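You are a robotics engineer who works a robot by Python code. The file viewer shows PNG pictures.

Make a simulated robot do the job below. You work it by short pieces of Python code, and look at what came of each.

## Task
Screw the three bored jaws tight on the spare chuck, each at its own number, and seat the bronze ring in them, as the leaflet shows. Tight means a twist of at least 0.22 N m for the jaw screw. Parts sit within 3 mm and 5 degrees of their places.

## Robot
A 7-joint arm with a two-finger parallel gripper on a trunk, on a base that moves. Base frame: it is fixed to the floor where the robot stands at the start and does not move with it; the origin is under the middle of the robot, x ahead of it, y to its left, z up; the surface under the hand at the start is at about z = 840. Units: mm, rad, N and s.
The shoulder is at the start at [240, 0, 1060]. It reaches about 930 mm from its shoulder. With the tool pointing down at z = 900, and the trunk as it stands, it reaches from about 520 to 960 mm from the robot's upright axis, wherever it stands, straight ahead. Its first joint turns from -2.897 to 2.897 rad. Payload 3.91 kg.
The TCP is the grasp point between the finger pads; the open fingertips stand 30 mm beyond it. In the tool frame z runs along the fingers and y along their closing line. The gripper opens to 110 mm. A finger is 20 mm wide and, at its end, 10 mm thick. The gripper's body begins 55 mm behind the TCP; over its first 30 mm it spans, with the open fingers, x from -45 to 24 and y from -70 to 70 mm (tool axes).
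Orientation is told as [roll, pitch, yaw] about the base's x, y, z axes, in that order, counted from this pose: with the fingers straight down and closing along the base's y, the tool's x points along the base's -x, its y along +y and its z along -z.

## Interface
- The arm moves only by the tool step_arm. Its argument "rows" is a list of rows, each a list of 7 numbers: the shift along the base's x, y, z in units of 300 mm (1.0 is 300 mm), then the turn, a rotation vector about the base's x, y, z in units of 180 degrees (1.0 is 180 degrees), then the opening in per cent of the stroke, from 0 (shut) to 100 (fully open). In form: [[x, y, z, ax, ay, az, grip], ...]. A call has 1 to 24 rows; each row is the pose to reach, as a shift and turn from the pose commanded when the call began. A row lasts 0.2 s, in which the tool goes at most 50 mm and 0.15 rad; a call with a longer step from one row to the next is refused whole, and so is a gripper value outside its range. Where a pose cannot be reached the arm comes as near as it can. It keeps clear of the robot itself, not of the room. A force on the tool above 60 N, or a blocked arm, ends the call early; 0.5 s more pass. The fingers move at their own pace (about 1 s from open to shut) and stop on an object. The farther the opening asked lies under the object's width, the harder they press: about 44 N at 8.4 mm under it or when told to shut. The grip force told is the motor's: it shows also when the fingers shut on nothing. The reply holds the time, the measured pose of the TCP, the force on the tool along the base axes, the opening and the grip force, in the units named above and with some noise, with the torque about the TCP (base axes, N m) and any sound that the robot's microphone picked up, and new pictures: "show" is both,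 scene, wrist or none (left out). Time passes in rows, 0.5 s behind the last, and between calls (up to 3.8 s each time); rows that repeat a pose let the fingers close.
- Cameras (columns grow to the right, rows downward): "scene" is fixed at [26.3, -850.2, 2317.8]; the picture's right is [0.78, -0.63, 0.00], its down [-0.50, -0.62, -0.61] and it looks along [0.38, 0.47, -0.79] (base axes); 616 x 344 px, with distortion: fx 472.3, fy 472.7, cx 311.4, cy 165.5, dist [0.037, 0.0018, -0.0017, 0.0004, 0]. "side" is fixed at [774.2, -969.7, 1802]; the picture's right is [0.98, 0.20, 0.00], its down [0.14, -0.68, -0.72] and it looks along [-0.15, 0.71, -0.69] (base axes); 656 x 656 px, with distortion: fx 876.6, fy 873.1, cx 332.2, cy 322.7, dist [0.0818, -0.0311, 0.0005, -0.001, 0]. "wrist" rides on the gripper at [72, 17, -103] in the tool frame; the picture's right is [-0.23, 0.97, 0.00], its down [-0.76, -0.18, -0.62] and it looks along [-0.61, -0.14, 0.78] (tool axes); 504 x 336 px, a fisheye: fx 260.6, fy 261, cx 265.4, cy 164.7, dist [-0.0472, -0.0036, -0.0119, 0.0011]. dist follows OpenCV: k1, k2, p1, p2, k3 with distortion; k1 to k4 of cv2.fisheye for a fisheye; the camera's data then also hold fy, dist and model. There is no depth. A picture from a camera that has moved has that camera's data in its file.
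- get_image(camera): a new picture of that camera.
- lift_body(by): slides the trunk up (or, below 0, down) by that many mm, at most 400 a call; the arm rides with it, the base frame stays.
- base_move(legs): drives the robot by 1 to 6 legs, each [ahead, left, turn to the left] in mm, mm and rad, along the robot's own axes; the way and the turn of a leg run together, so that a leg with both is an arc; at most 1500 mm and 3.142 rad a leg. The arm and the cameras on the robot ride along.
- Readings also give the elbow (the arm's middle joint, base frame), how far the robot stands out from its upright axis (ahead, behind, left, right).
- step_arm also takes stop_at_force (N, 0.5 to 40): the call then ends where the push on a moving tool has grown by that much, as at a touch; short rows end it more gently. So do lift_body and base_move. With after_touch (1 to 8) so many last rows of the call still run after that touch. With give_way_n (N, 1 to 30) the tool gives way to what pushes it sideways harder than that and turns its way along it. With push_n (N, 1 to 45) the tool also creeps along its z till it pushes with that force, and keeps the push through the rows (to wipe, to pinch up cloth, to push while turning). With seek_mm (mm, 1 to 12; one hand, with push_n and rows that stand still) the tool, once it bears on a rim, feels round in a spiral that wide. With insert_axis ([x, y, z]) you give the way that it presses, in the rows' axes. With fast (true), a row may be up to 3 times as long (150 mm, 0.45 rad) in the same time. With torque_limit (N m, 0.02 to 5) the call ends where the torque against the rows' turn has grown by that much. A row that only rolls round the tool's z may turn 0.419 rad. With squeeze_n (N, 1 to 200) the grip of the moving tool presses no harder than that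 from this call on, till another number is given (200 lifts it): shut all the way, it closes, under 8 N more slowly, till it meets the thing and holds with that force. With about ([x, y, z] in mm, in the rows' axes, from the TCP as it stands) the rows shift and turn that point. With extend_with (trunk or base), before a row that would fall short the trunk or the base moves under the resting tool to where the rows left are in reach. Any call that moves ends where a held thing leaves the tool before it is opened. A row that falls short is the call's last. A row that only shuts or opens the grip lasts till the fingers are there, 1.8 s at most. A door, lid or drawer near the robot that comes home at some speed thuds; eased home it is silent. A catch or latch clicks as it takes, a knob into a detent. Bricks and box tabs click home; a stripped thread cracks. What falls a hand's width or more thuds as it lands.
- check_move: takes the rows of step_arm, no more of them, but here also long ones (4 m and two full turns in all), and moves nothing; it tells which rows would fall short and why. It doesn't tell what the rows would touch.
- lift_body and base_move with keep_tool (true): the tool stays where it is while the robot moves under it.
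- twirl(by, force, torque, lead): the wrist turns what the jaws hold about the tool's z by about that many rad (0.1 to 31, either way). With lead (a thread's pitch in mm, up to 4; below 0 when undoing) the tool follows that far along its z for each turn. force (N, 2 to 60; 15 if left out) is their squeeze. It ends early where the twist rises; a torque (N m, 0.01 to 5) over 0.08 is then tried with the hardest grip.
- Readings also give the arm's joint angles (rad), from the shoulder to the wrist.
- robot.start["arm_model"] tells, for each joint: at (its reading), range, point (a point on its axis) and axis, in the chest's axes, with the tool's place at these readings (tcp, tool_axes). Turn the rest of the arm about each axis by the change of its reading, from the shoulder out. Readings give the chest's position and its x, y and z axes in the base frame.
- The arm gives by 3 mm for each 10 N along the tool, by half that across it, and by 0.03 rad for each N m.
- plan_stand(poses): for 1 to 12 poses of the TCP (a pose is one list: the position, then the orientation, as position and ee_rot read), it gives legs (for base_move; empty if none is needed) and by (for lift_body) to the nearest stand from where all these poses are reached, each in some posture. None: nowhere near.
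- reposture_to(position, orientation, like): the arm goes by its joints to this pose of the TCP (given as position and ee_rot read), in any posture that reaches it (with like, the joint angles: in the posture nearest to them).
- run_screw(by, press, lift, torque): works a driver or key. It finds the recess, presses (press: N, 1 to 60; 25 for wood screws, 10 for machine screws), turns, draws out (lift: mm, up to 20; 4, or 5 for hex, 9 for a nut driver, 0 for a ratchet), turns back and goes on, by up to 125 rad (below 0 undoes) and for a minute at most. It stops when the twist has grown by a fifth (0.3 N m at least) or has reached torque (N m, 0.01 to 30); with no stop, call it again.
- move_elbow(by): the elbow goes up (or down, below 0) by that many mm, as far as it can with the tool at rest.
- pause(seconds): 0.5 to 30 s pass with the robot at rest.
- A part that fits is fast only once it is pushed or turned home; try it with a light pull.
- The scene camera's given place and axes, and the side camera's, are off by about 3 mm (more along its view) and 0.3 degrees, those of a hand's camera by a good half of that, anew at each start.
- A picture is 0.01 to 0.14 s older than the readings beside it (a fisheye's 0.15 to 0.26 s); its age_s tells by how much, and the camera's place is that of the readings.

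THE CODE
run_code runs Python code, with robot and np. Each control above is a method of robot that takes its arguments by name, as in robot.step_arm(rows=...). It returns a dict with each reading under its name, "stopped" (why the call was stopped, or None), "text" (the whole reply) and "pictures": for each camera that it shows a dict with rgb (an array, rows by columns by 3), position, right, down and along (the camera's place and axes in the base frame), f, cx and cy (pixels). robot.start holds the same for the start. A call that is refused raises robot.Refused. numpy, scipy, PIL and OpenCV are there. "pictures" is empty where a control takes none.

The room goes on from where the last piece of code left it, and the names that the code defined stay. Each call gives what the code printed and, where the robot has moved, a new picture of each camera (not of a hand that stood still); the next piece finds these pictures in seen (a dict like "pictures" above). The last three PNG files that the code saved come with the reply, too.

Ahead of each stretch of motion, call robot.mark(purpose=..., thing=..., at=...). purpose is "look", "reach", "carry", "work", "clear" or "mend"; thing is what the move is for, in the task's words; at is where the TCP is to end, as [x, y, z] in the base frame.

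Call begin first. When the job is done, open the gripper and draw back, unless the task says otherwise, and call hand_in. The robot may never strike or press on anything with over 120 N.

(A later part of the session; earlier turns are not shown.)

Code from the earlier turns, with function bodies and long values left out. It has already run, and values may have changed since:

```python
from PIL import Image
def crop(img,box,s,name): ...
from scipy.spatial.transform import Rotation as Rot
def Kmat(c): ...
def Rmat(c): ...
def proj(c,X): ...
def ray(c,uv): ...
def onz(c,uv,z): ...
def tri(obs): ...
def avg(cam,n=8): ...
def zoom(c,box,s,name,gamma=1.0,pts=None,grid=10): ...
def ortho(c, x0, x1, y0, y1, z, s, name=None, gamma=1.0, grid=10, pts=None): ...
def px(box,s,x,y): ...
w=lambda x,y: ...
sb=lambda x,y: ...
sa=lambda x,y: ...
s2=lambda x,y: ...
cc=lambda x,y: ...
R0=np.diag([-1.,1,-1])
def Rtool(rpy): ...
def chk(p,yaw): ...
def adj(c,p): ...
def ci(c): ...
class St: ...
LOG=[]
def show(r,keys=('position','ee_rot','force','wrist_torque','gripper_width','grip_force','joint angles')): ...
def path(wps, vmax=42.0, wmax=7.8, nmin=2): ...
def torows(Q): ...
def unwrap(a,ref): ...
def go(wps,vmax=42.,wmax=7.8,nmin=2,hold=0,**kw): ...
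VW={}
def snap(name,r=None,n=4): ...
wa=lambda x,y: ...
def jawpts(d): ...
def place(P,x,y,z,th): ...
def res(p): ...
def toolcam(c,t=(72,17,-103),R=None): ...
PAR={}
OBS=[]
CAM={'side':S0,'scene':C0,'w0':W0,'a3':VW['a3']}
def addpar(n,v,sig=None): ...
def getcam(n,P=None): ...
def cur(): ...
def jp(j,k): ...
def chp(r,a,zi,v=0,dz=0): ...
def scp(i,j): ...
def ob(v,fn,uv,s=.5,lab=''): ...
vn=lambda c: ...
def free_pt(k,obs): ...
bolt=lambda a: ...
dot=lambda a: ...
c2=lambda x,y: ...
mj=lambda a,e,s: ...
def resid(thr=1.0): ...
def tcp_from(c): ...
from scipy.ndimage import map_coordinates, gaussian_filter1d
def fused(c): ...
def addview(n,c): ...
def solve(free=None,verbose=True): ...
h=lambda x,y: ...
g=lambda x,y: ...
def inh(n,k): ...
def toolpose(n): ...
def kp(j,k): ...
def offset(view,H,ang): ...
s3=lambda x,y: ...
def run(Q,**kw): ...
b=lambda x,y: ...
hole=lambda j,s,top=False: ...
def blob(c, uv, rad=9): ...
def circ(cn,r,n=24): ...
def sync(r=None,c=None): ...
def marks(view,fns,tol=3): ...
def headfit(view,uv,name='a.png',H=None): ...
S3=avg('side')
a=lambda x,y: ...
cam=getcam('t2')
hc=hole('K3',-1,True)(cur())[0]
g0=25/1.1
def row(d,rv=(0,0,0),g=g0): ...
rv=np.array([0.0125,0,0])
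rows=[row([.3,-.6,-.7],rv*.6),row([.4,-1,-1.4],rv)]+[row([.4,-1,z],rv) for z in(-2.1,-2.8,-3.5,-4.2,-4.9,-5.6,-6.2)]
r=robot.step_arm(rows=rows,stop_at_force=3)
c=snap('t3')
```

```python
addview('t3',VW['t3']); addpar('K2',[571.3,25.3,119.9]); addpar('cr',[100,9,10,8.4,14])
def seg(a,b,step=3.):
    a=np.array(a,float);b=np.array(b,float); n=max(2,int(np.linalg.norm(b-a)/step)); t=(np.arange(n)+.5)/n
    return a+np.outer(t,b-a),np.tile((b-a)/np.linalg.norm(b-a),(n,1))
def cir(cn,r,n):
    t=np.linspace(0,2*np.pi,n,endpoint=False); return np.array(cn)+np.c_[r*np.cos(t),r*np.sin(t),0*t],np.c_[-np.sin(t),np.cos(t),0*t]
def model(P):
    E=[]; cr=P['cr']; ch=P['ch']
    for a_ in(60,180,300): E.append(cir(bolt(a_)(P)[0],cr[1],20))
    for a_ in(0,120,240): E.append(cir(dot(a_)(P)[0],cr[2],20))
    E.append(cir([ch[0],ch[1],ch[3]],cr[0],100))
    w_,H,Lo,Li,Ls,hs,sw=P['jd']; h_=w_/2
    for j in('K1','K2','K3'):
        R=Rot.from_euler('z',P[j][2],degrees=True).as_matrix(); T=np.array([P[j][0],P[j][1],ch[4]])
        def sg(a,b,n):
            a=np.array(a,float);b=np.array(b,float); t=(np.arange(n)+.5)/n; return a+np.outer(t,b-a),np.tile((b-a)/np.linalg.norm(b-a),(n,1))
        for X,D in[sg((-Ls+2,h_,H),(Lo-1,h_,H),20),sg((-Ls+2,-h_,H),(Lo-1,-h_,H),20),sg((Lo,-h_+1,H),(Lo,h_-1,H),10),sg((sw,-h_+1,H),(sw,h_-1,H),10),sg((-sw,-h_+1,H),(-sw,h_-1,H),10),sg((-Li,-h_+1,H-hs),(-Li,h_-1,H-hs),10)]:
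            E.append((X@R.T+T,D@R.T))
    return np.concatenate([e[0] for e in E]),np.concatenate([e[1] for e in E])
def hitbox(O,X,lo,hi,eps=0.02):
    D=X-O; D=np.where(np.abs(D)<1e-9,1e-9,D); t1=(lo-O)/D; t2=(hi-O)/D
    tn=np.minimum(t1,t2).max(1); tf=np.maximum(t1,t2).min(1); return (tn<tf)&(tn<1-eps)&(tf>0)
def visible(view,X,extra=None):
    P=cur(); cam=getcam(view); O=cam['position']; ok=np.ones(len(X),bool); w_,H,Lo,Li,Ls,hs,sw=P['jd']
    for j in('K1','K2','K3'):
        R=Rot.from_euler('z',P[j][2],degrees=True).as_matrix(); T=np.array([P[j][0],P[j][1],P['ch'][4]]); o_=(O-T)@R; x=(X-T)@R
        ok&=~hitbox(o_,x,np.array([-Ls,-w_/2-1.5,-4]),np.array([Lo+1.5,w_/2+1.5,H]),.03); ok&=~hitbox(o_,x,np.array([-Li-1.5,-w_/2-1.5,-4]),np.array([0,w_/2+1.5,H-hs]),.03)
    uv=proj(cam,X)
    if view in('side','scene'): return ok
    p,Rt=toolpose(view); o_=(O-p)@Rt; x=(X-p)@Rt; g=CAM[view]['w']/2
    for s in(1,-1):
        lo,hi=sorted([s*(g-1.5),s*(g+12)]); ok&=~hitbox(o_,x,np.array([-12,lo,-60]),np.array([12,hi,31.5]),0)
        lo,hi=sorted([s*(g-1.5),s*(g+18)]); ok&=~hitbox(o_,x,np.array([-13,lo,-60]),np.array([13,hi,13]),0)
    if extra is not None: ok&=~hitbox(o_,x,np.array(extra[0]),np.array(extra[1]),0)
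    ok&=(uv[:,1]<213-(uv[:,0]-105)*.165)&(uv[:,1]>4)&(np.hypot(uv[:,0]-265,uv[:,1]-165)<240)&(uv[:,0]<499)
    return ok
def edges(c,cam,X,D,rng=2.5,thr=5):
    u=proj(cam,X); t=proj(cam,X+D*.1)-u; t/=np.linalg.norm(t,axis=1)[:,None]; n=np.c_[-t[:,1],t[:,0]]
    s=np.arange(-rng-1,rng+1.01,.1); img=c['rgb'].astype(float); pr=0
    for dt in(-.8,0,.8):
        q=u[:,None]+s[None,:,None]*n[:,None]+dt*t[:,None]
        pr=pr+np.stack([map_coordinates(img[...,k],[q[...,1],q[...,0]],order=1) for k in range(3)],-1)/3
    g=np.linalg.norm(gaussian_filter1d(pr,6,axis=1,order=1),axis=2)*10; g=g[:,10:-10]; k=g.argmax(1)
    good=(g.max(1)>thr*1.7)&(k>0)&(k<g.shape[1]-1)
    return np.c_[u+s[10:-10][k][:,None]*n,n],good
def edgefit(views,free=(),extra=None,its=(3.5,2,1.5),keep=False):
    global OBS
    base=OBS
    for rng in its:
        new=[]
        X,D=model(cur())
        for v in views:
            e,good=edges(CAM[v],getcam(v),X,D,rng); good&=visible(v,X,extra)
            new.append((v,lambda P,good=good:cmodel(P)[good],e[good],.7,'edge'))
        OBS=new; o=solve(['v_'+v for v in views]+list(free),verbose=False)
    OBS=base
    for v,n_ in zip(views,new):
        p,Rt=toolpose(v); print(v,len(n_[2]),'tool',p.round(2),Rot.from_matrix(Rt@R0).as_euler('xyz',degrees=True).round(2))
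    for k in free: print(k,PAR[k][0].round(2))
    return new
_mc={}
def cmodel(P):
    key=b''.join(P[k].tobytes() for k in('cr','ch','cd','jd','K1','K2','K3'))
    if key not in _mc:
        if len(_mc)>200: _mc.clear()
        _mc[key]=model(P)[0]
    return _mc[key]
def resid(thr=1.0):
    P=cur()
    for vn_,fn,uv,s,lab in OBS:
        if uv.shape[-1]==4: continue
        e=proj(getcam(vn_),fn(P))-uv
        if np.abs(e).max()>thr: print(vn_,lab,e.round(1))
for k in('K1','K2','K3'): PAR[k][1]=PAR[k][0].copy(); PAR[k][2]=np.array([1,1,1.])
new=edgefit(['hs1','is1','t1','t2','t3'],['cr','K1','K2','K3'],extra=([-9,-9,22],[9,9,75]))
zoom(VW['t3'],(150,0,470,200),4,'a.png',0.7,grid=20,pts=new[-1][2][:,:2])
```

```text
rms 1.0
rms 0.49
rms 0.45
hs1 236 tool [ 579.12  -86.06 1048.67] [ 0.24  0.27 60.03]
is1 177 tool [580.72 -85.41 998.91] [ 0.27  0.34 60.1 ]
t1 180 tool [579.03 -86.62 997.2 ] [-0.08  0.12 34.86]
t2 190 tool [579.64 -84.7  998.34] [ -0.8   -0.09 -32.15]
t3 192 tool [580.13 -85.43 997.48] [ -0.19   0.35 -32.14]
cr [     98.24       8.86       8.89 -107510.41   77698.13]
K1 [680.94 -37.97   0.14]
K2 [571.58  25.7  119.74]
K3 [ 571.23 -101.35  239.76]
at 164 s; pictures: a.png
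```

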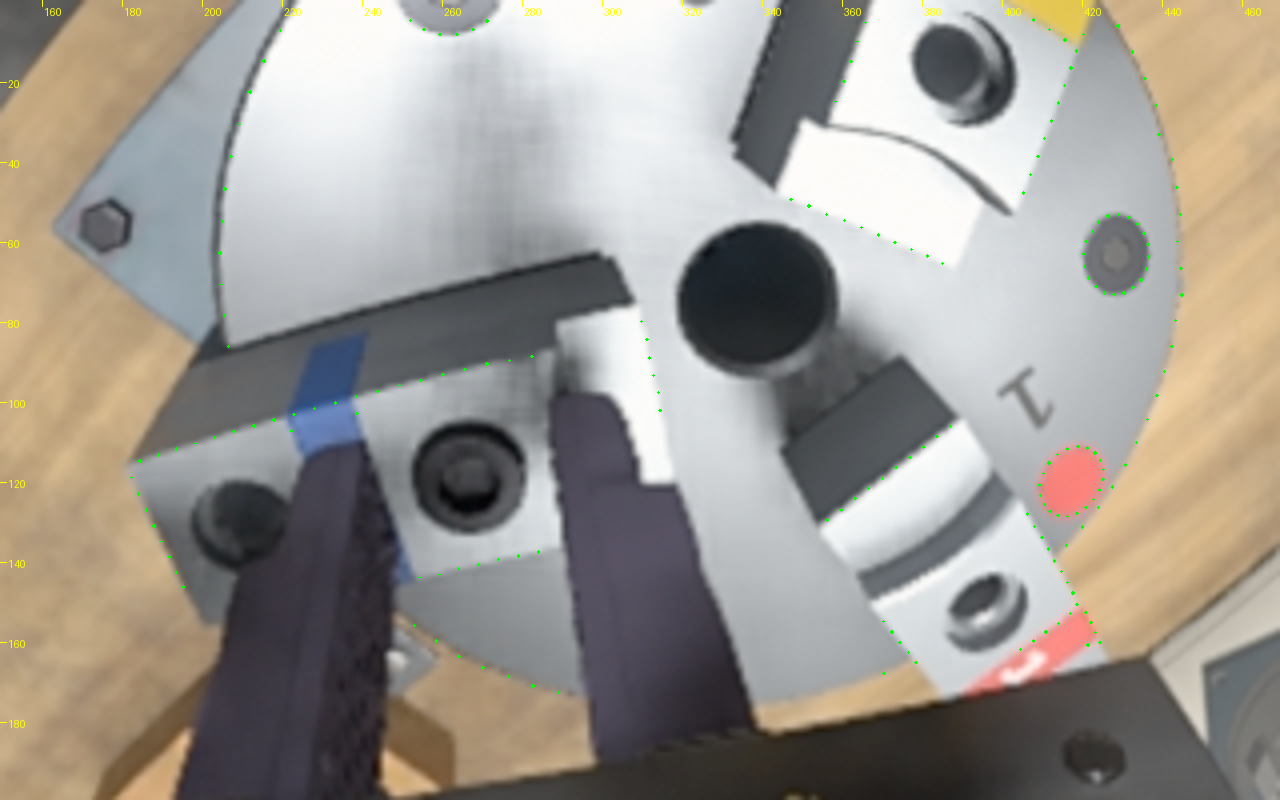

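```python
PAR['cr'][0][3:]=[8.4,14]; PAR['cr'][1]=PAR['cr'][0].copy(); PAR['cr'][2]=np.ones(5)
robot.mark(purpose='work',thing='jaw screw',at=[580.2,-85.3,997.5])
r=robot.twirl(by=8,force=15,torque=0.33,lead=0.1); LOG.append(r); print(r['text'])
c=snap('t4'); sync(c=c); addview('t4',c); edgefit(['t4'])
cam=getcam('t4'); hc=hole('K3',-1,True)(cur())[0]
zoom(c,(240,92,295,147),16,'a.png',0.7,pts=np.r_[proj(cam,circ(hc,8.4)),proj(cam,circ(hc+[0,0,3],7.7))],grid=5)
```

```text
clock: 201.2
position: [581.1, -85.9, 1000.4]
ee_rot: [0.004, 0.005, 0.851]
force: [0.6, 0.5, -0.2]
mean force: [0.07, 0.31, -0.11]
wrist_torque: [0.02, -0.04, 0.01]
gripper_width: 26.0
grip_force: 0.1
joint angles: [-0.916, 1.785, 1.241, 2.231, 1.192, 1.691, 0.918]
elbow: [481.8, 254.7, 1150.9]
trunk travel left (down, up): [-577.0, 106.0]
robot x, y, heading: [0.6, 1.2, -0.001]
stands out: [639.0, 340.0, 340.0, 340.0]
chest position: [139.1, -0.6, 1061.5]
chest axes: [[1.0, 0.0, 0.0], [0.0, 1.0, 0.0], [0.0, 0.0, 1.0]]
fingers rolled: 7.994
strokes: 4
t4 cam in tool [  73.2   16.2 -103. ] cmd [580.8 -85.8 998.4 -32. ]
rms 0.71
rms 0.51
rms 0.52
t4 173 tool [579.83 -86.18 999.74] [ 0.25  0.16 48.72]
at 201 s; pictures: scene, wrist, side, a.png
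```

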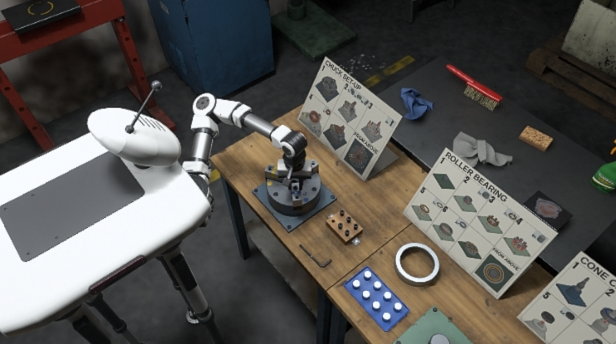

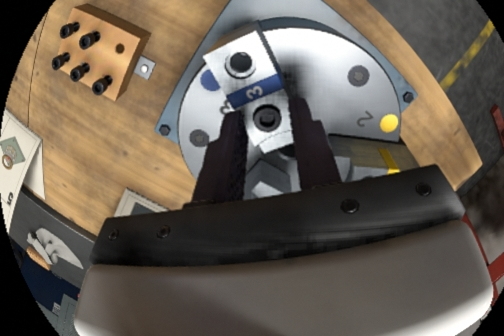

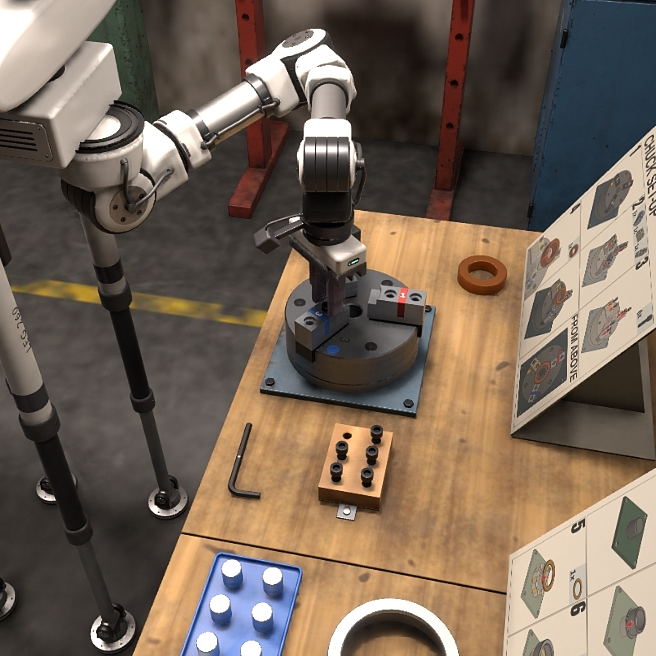

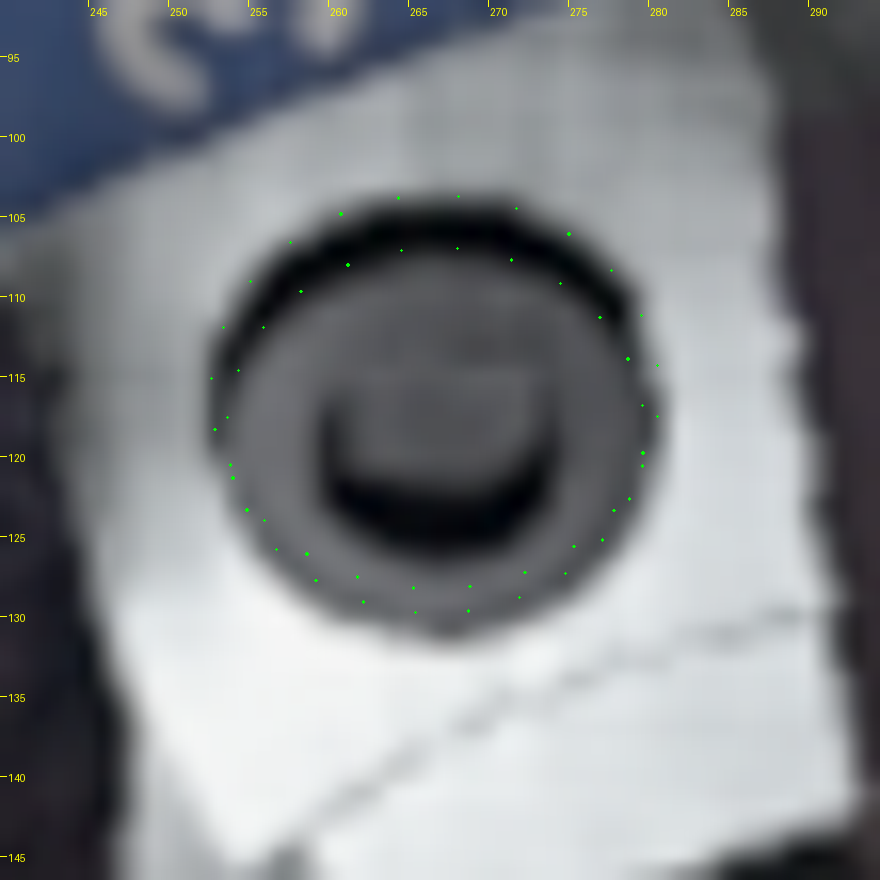

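```python
robot.mark(purpose='mend',thing='jaw screw',at=[580.2,-85.3,996.6])
g0=26/1.1
rv=np.array([-0.003,-0.002,0])
rows=[row([.3,.4,-1.5],rv*.6,g0),row([.5,.7,-3.1],rv,g0)]+[row([.5,.7,-3.1],rv,g0)]*3
r=robot.step_arm(rows=rows); LOG.append(r); show(r)
c=snap('t5'); sync(c=c); addview('t5',c); edgefit(['t5'])
zoom(c,(215,75,315,175),9,'a.png',0.6,grid=10)
S3=avg('side'); zoom(S3,(295,280,355,335),15,'c.png',0.5)
```

```text
position:[581.7, -85.6, 997.2] | ee_rot:[0.002, 0.003, 0.852] | force:[1.2, 1.1, 2.6] | wrist_torque:[0.02, -0.01, 0.01] | gripper_width:26.0 | grip_force:0.1 | joint angles:[-0.916, 1.782, 1.246, 2.231, 1.199, 1.689, 0.92] | stopped: None | t 202.3
   > mean force: [-0.07, 0.18, 1.68]
   > joints allow a turn about the tool's z of: [2.094, -4.014]
t5 cam in tool [  71.5   17.4 -104.6] cmd [ 580.9  -86.7 1000.    48.8]
rms 0.99
rms 0.52
rms 0.5
t5 170 tool [580.83 -85.63 997.25] [ 0.19  0.11 48.74]
at 202 s; pictures: scene, wrist, side, a.png, c.png
```

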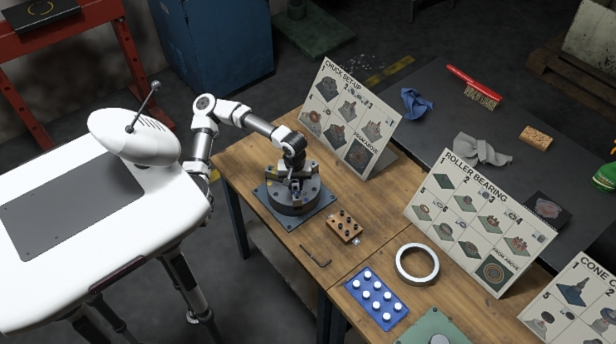

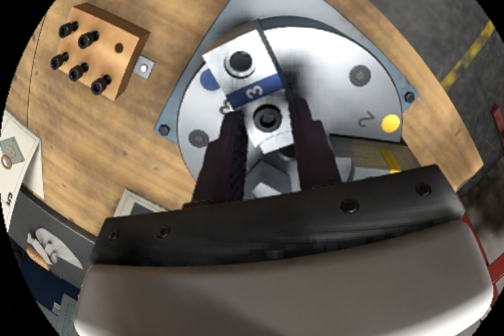

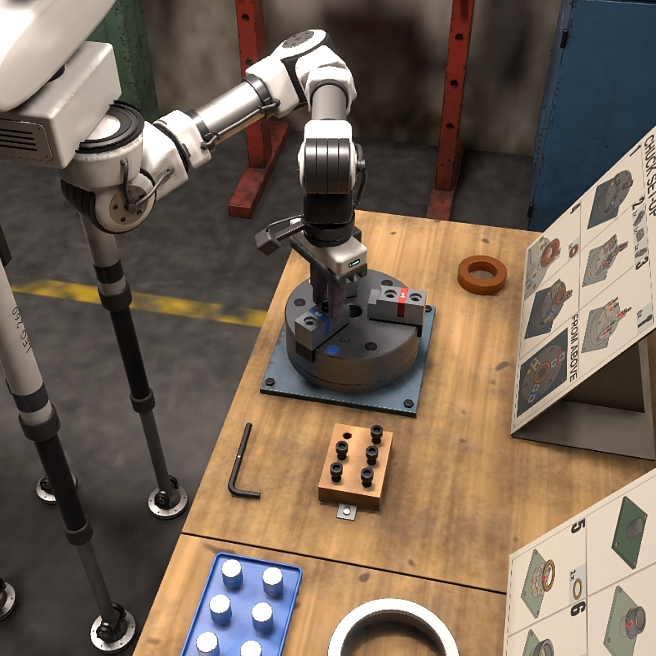

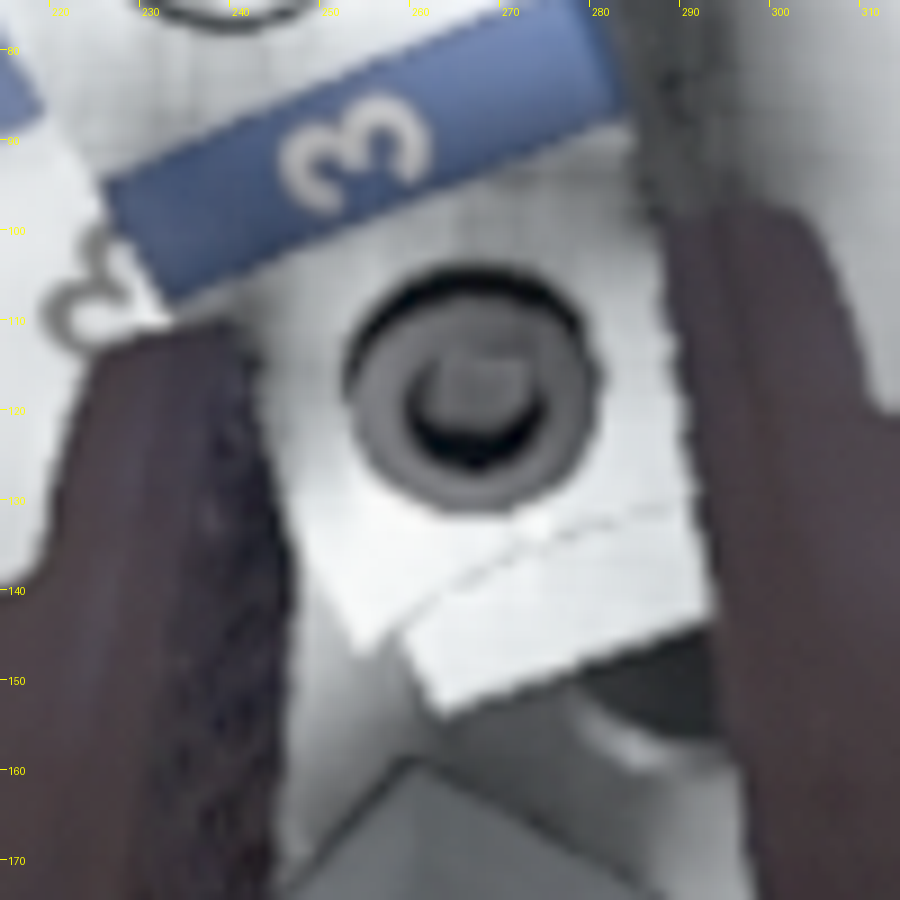

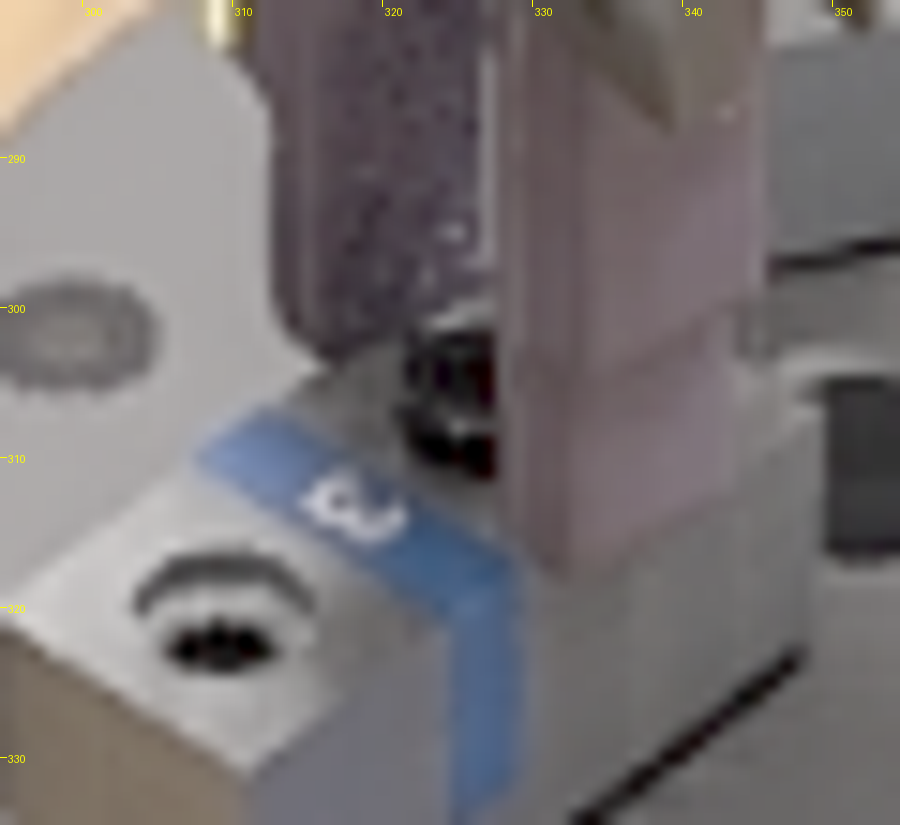

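```python
robot.mark(purpose='work',thing='jaw screw',at=[580.3,-85.4,997.6])
rows=[row([-.4,.2,.9],g=g0),row([-.4,.2,.9],g=0)]
r=robot.step_arm(rows=rows); LOG.append(r); show(r)
rows=[row([0,0,0],[0,0,-a_],0) for a_ in np.arange(1,16)*.1]
r=robot.step_arm(rows=rows,torque_limit=0.33); LOG.append(r); show(r)
c=snap('t6'); sync(c=c); addview('t6',c); edgefit(['t6'])
zoom(c,(215,75,315,175),9,'a.png',0.6,grid=10)
```

```text
position:[581.4, -85.3, 997.3] | ee_rot:[0.003, 0.001, 0.855] | force:[-0.7, 1.0, 0.5] | wrist_torque:[0.01, 0.05, 0.14] | gripper_width:13.7 | grip_force:43.7 | joint angles:[-0.918, 1.784, 1.246, 2.231, 1.199, 1.689, 0.916] | stopped: None | t 203.2
   > joints allow a turn about the tool's z of: [2.094, -4.014]
position:[581.3, -85.9, 997.9] | ee_rot:[0.003, 0.0, -0.645] | force:[-1.4, -2.7, 0.0] | wrist_torque:[0.02, 0.01, 0.24] | gripper_width:14.7 | grip_force:43.7 | joint angles:[-0.902, 1.744, 1.225, 2.234, 1.22, 1.728, 2.398] | stopped: None | t 207.5
   > joints allow a turn about the tool's z of: [0.698, -5.585]
t6 cam in tool [  71.5   16.5 -103.2] cmd [581.6 -85.4 997.6  48.8]
rms 1.92
rms 1.08
rms 1.05
t6 200 tool [579.84 -85.2  997.5 ] [ -0.04  -0.08 -35.91]
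at 207 s; pictures: scene, wrist, side, a.png
```

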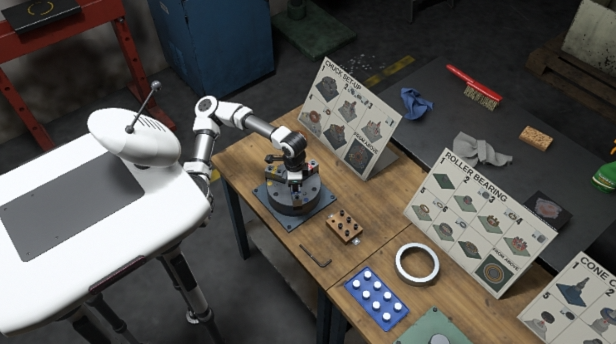

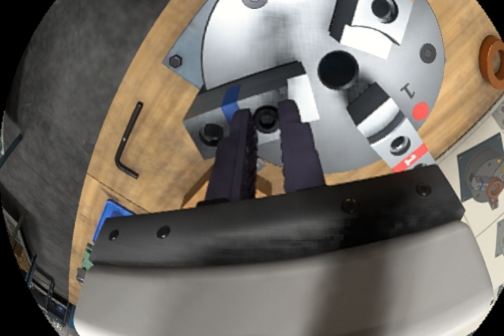

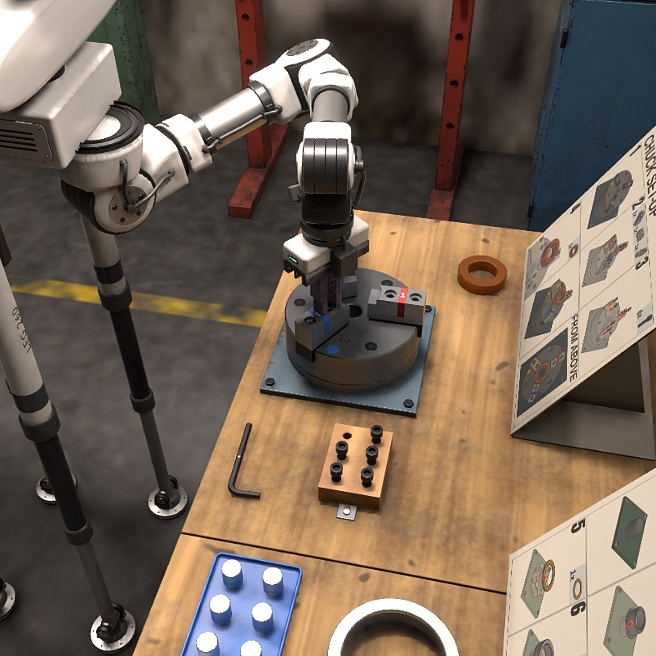

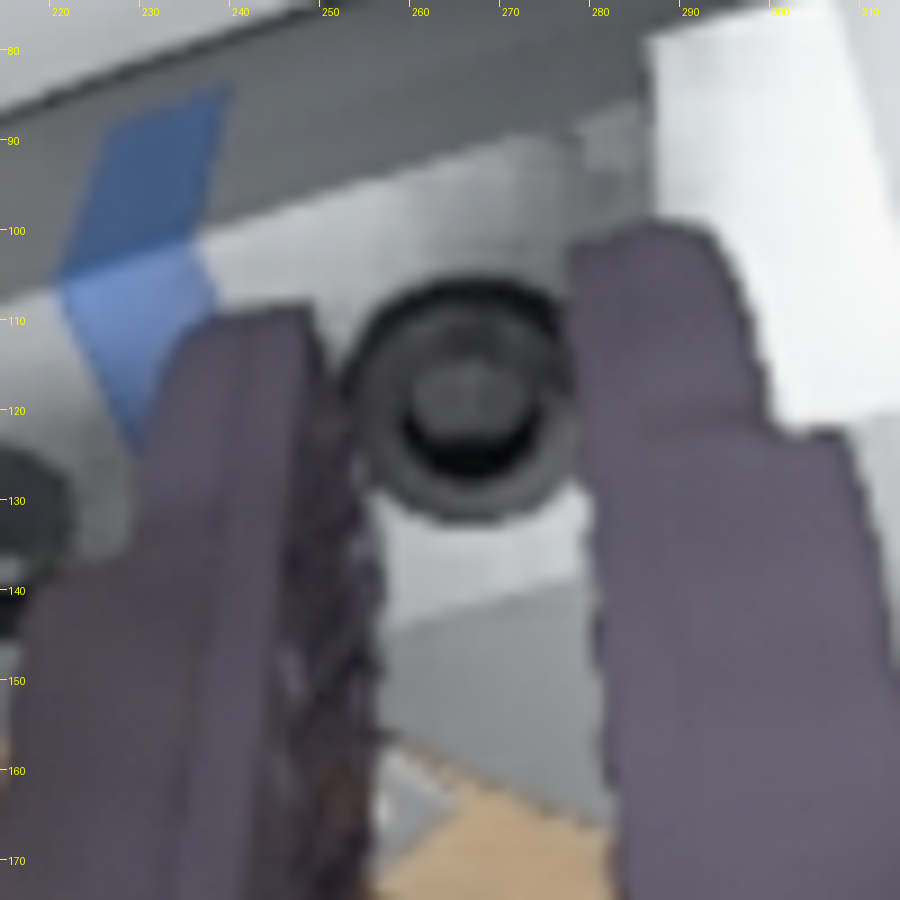

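```python
T=[]
for i in range(3):
    r=robot.pause(seconds=0.5); T.append(r['wrist_torque']); print(r['wrist_torque'],r['mean force'],r['gripper_width'])
ims=[]
for v in('t2','t3','t4','t5','t6'):
    im=ortho(dict(getcam(v),rgb=CAM[v]['rgb']),570,590,-95.3,-75.3,969,16,None,0.45,grid=0); ims.append(np.array(im))
A=np.concatenate(ims,1).astype(float); A=np.clip((A-20)*1.8,0,255).astype(np.uint8); Image.fromarray(A).save('a.png')
print([ (round(l['wrist_torque'][2],2)) for l in LOG if l['grip_force']<5])
```

```text
[-0.01, 0.06, 0.17] [-1.55, -2.73, -0.03] 14.7
[0.05, -0.08, 0.21] [-1.26, -2.74, 0.45] 14.7
[-0.03, -0.08, 0.25] [-1.92, -2.55, 0.03] 14.7
[-0.01, 0.0, 0.02, -0.01, 0.02, -0.01, 0.04, 0.01, -0.01, -0.03, 0.01, 0.01]
at 209 s; pictures: scene, wrist, side, a.png
```

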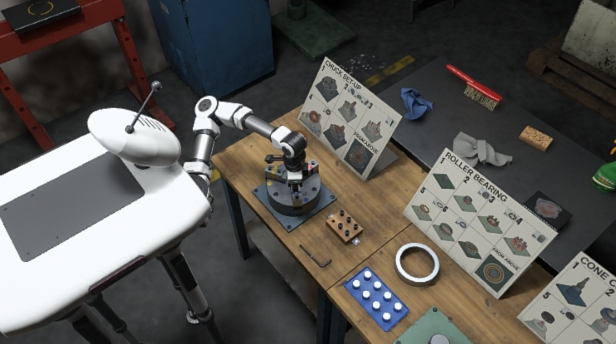

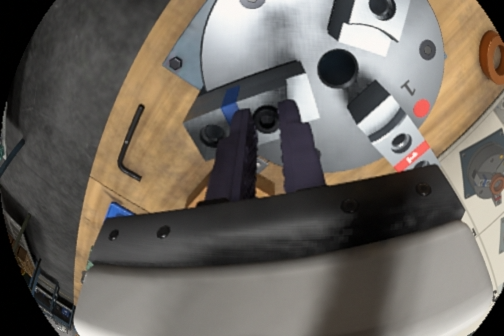

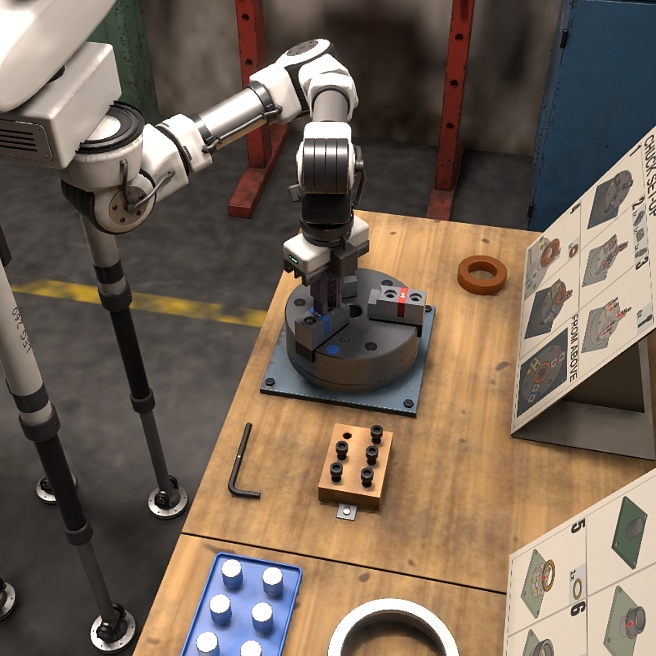

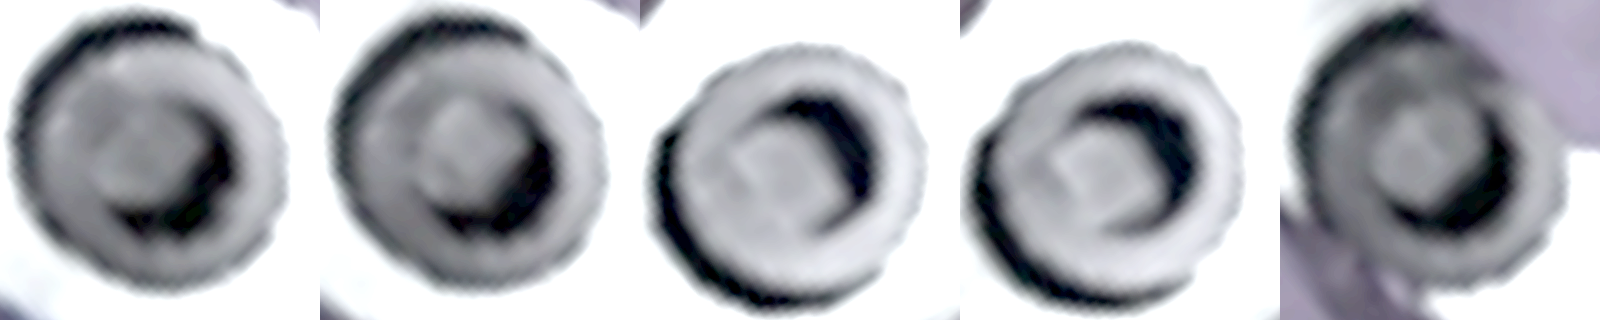

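```python
c7=snap('t7',n=16); sync(c=c7)
rows=[row([0,0,0],[0,0,-a_],0) for a_ in np.arange(1,9)*.5236/8]
r=robot.step_arm(rows=rows,torque_limit=0.15); LOG.append(r); show(r)
for i in range(2):
    r=robot.pause(seconds=0.5); LOG.append(r); print(r['wrist_torque'],r['mean force'],r['gripper_width'],r['ee_rot'])
c8=snap('t8',n=16); sync(c=c8)
def head(c,s=22):
    im=Image.fromarray(c['rgb']).crop((248,101,286,139)).resize((38*s,38*s),Image.BICUBIC); A=np.array(im).astype(float)
    return np.clip(255*(A/90)**.7,0,255).astype(np.uint8)
Image.fromarray(np.concatenate([head(c7,18),head(c8,18)],1)).save('a.png')
```

```text
t7 cam in tool [  71.5   16.7 -103.2] cmd [580.9 -86.4 997.6 -37. ]
position:[579.9, -84.7, 997.5] | ee_rot:[-0.004, 0.006, -1.176] | force:[-4.5, -0.3, 0.3] | wrist_torque:[-0.02, 0.08, -0.06] | gripper_width:14.6 | grip_force:44.0 | joint angles:[-0.876, 1.677, 1.201, 2.232, 1.248, 1.796, 2.906] | stopped: None | t 211.3
   > joints allow a turn about the tool's z of: [0.175, -6.109]
[-0.01, 0.11, -0.09] [-4.08, -0.6, 0.47] 14.6 [-0.004, 0.006, -1.178]
[0.06, 0.04, -0.06] [-3.65, -0.39, -0.1] 14.6 [-0.004, 0.006, -1.178]
t8 cam in tool [  71.4   16.9 -103.7] cmd [580.9 -86.4 997.6 -37.1]
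at 212 s; pictures: scene, wrist, side, a.png
```

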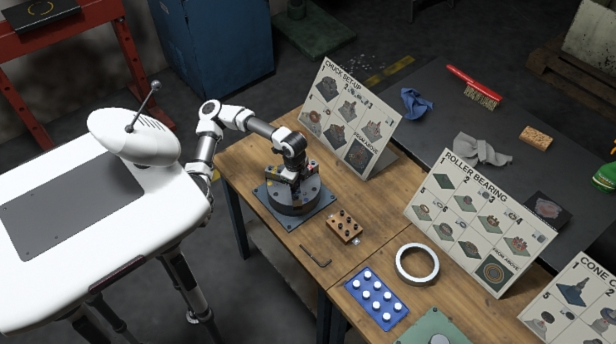

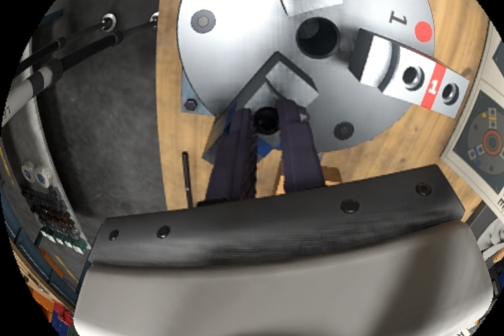

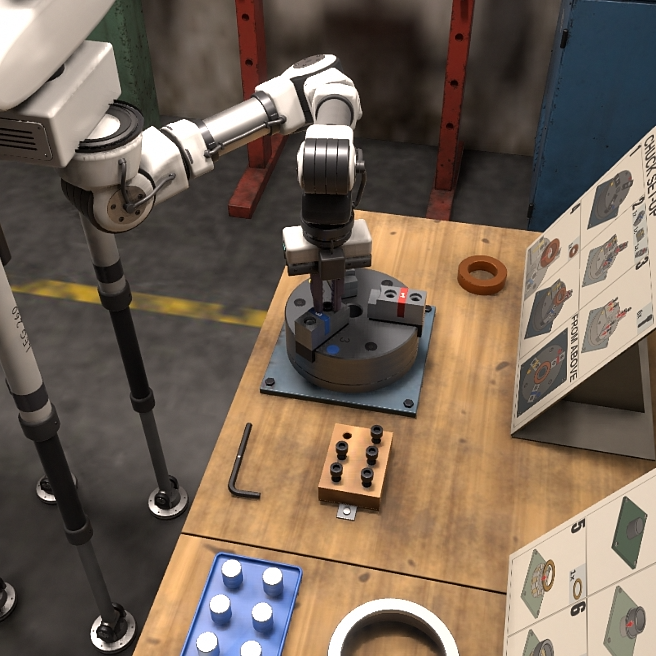

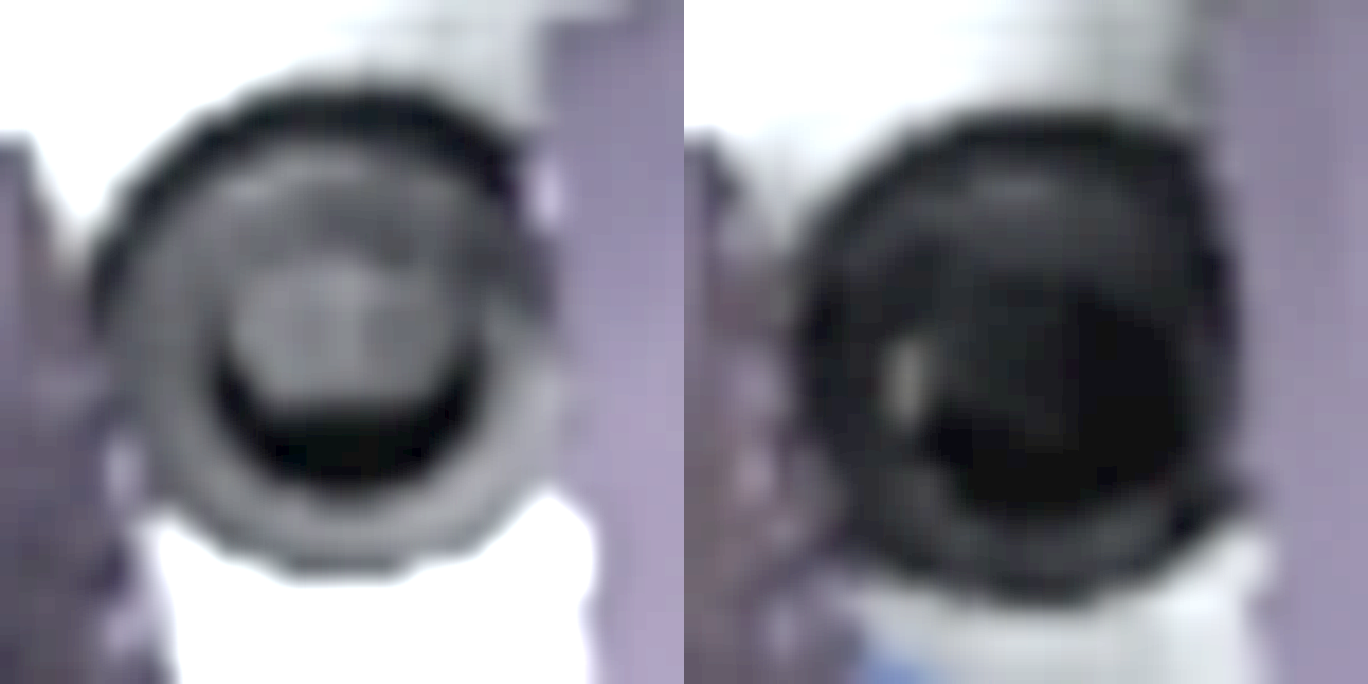

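```python
g1=22/1.1
d=np.array([-.4,-.25,0])
rows=[row([0,0,0],g=g1)]+[row(d*min(1,i/3),[0,0,a_],g1) for i,a_ in enumerate([.2,.55,.95,1.35,1.7,1.9],1)]+[row(d,[0,0,1.9],0)]*3
r=robot.step_arm(rows=rows); LOG.append(r); show(r)
rows=[row([0,0,0],[0,0,-a_],0) for a_ in np.arange(1,21)*.05]
r=robot.step_arm(rows=rows,torque_limit=0.26); LOG.append(r); show(r)
for i in range(2):
    r=robot.pause(seconds=0.5); LOG.append(r); print(r['wrist_torque'],r['mean force'],r['gripper_width'],r['ee_rot'])
c9=snap('t9',n=16); sync(c=c9)
Image.fromarray(np.concatenate([head(c7,18),head(c9,18)],1)).save('a.png')
```

```text
position:[580.2, -85.2, 997.6] | ee_rot:[0.005, 0.0, 0.721] | force:[0.3, -0.4, 0.2] | wrist_torque:[0.03, 0.09, -0.1] | gripper_width:13.2 | grip_force:44.0 | joint angles:[-0.951, 1.901, 1.297, 2.234, 1.143, 1.578, 1.093] | stopped: None | t 216.1
   > mean force: [0.35, -0.32, 0.08]
   > joints allow a turn about the tool's z of: [1.92, -4.189]
position:[581.8, -86.0, 999.0] | ee_rot:[0.003, 0.001, 0.654] | force:[0.0, 0.0, -1.0] | wrist_torque:[0.01, -0.04, 0.02] | gripper_width:13.1 | grip_force:44.3 | joint angles:[-0.949, 1.888, 1.292, 2.234, 1.15, 1.588, 1.154] | stopped: stopped in row 3: the torque grew by the amount asked; the commanded pose is now the measured one | t 217.1
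   > joints allow a turn about the tool's z of: [1.92, -4.189]
   > stopped in row 3: the torque grew by the amount asked; the commanded pose is now the measured one
[-0.03, 0.05, 0.02] [0.22, 0.18, -0.13] 13.1 [0.003, 0.001, 0.654]
[0.11, 0.03, 0.01] [-0.21, 0.22, 0.16] 13.1 [0.004, 0.0, 0.657]
t9 cam in tool [  72.9   17.2 -101.8] cmd [579.8 -84.9 997.4 -67.5]
at 218 s; pictures: scene, wrist, side, a.png
```

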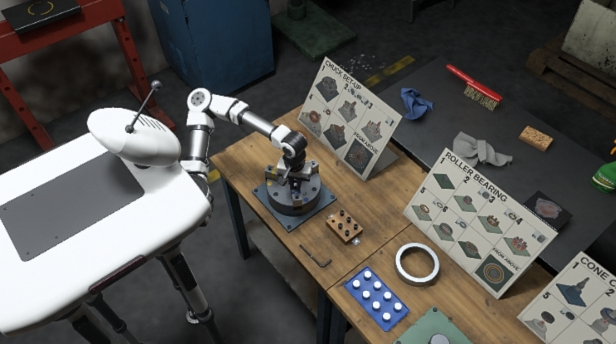

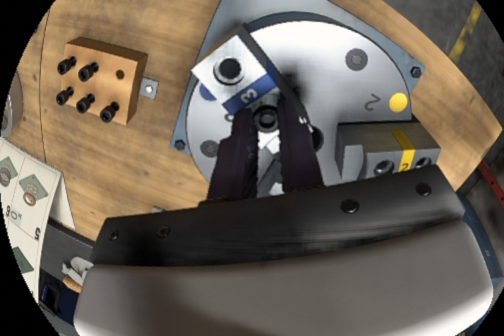

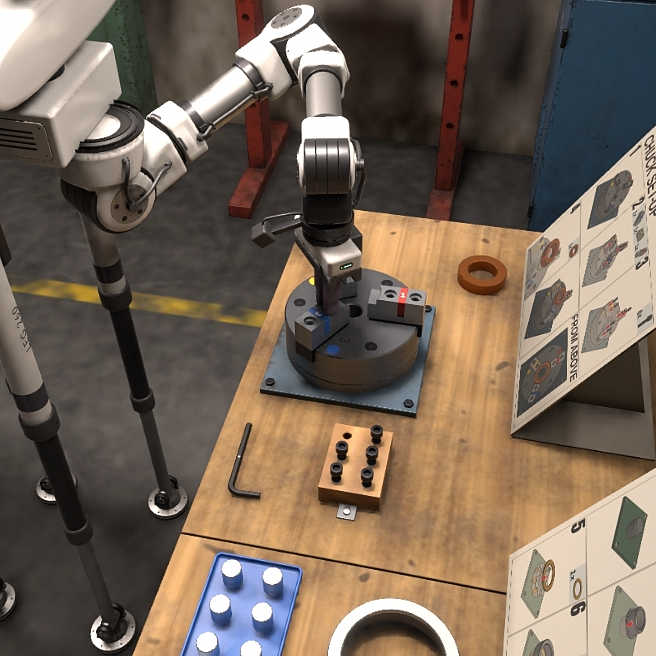

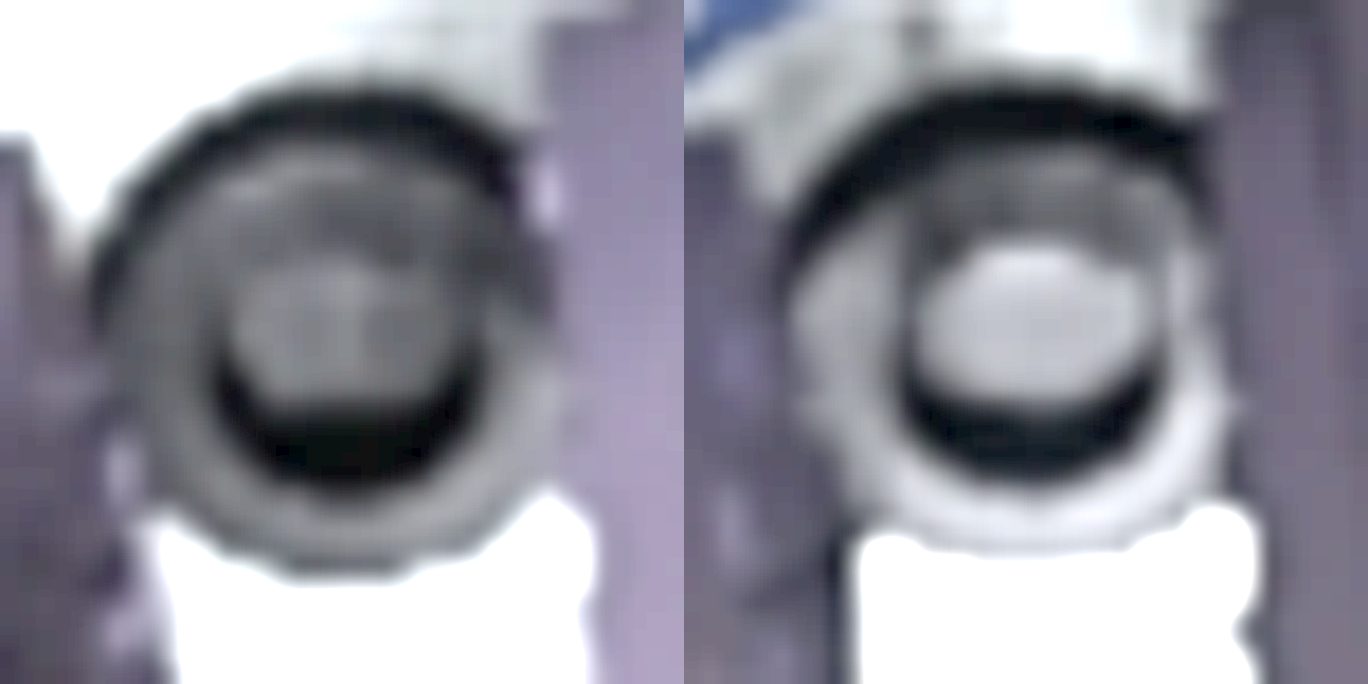

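```python
rows=[row([0,0,0],[0,0,-a_],0) for a_ in np.arange(1,21)*.04]
r=robot.step_arm(rows=rows,torque_limit=0.28); LOG.append(r); show(r)
c10=snap('t10',n=16); sync(c=c10)
Image.fromarray(np.concatenate([head(c9,18),head(c10,18)],1)).save('a.png')
```

```text
position:[581.9, -85.9, 999.0] | ee_rot:[0.004, 0.001, 0.649] | force:[-0.5, 0.3, 0.3] | wrist_torque:[-0.01, -0.05, -0.02] | gripper_width:13.2 | grip_force:44.1 | joint angles:[-0.949, 1.887, 1.292, 2.234, 1.152, 1.59, 1.161] | stopped: stopped in row 2: the torque grew by the amount asked; the commanded pose is now the measured one | t 218.9
   > joints allow a turn about the tool's z of: [1.92, -4.189]
   > stopped in row 2: the torque grew by the amount asked; the commanded pose is now the measured one
t10 cam in tool [  73.3   17.4 -102.7] cmd [581.1 -86.2 998.   37.7]
at 219 s; pictures: scene, wrist, side, a.png
```

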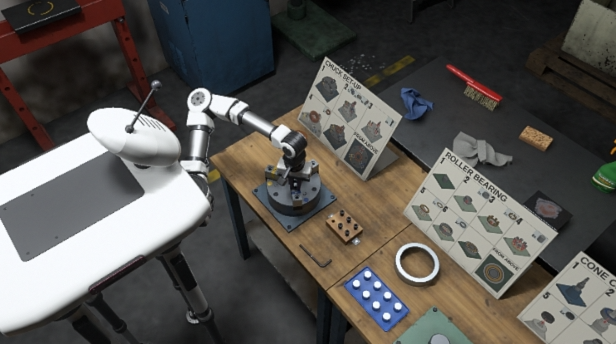

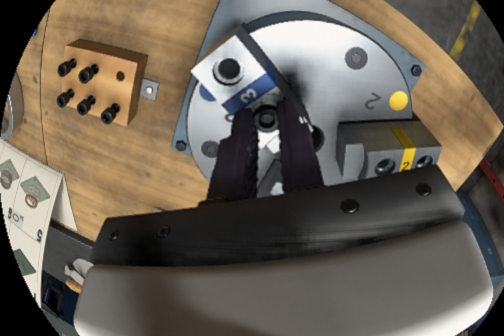

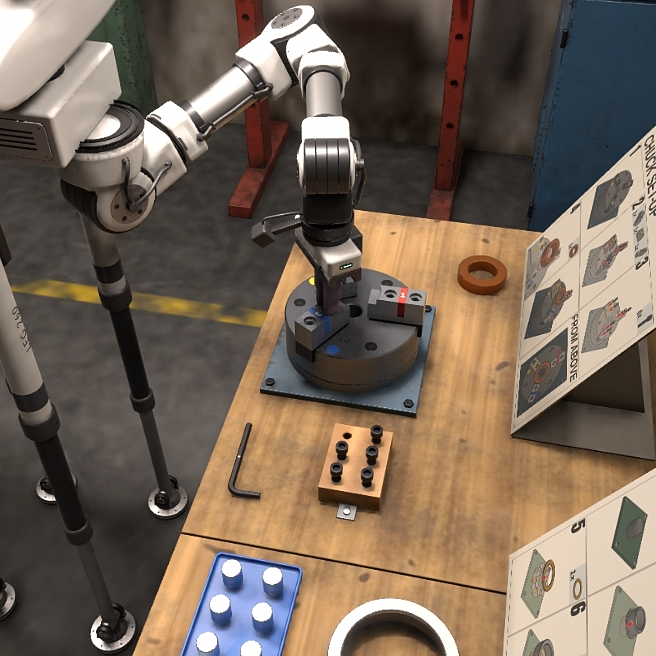

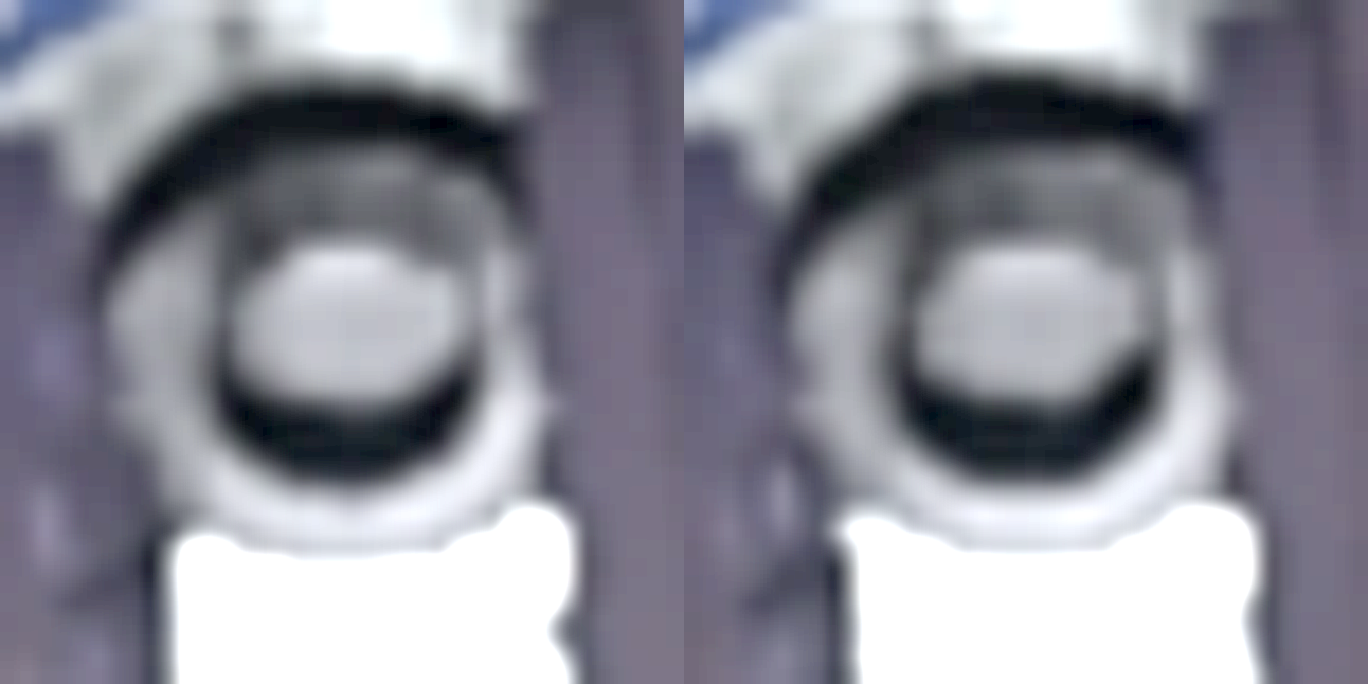

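```python
rows=[row([0,0,0],[0,0,-a_],0) for a_ in (.007,.014,.014,.014)]
r=robot.step_arm(rows=rows); LOG.append(r); show(r)
r=robot.pause(seconds=0.5); LOG.append(r); print(r['wrist_torque'],r['mean force'],r['gripper_width'],r['ee_rot'])
c=snap('t11'); sync(c=c); addview('t11',c); edgefit(['t11'])
```

```text
position:[581.9, -85.8, 999.0] | ee_rot:[0.004, 0.002, 0.64] | force:[0.2, 0.6, -0.1] | wrist_torque:[0.04, 0.02, 0.3] | gripper_width:13.2 | grip_force:43.7 | joint angles:[-0.949, 1.885, 1.292, 2.234, 1.152, 1.592, 1.168] | stopped: None | t 219.7
   > mean force: [0.07, 0.01, -0.14]
   > joints allow a turn about the tool's z of: [1.92, -4.189]
[-0.13, -0.07, 0.28] [-0.41, -0.1, 0.13] 13.2 [0.003, 0.001, 0.64]
t11 cam in tool [  72.9   17.7 -103.2] cmd [581.1 -86.3 998.4  37.2]
rms 0.61
rms 0.52
rms 0.48
t11 187 tool [580.21 -85.68 997.54] [ 0.2  -0.02 36.64]
at 220 s; pictures: scene, wrist, side
```

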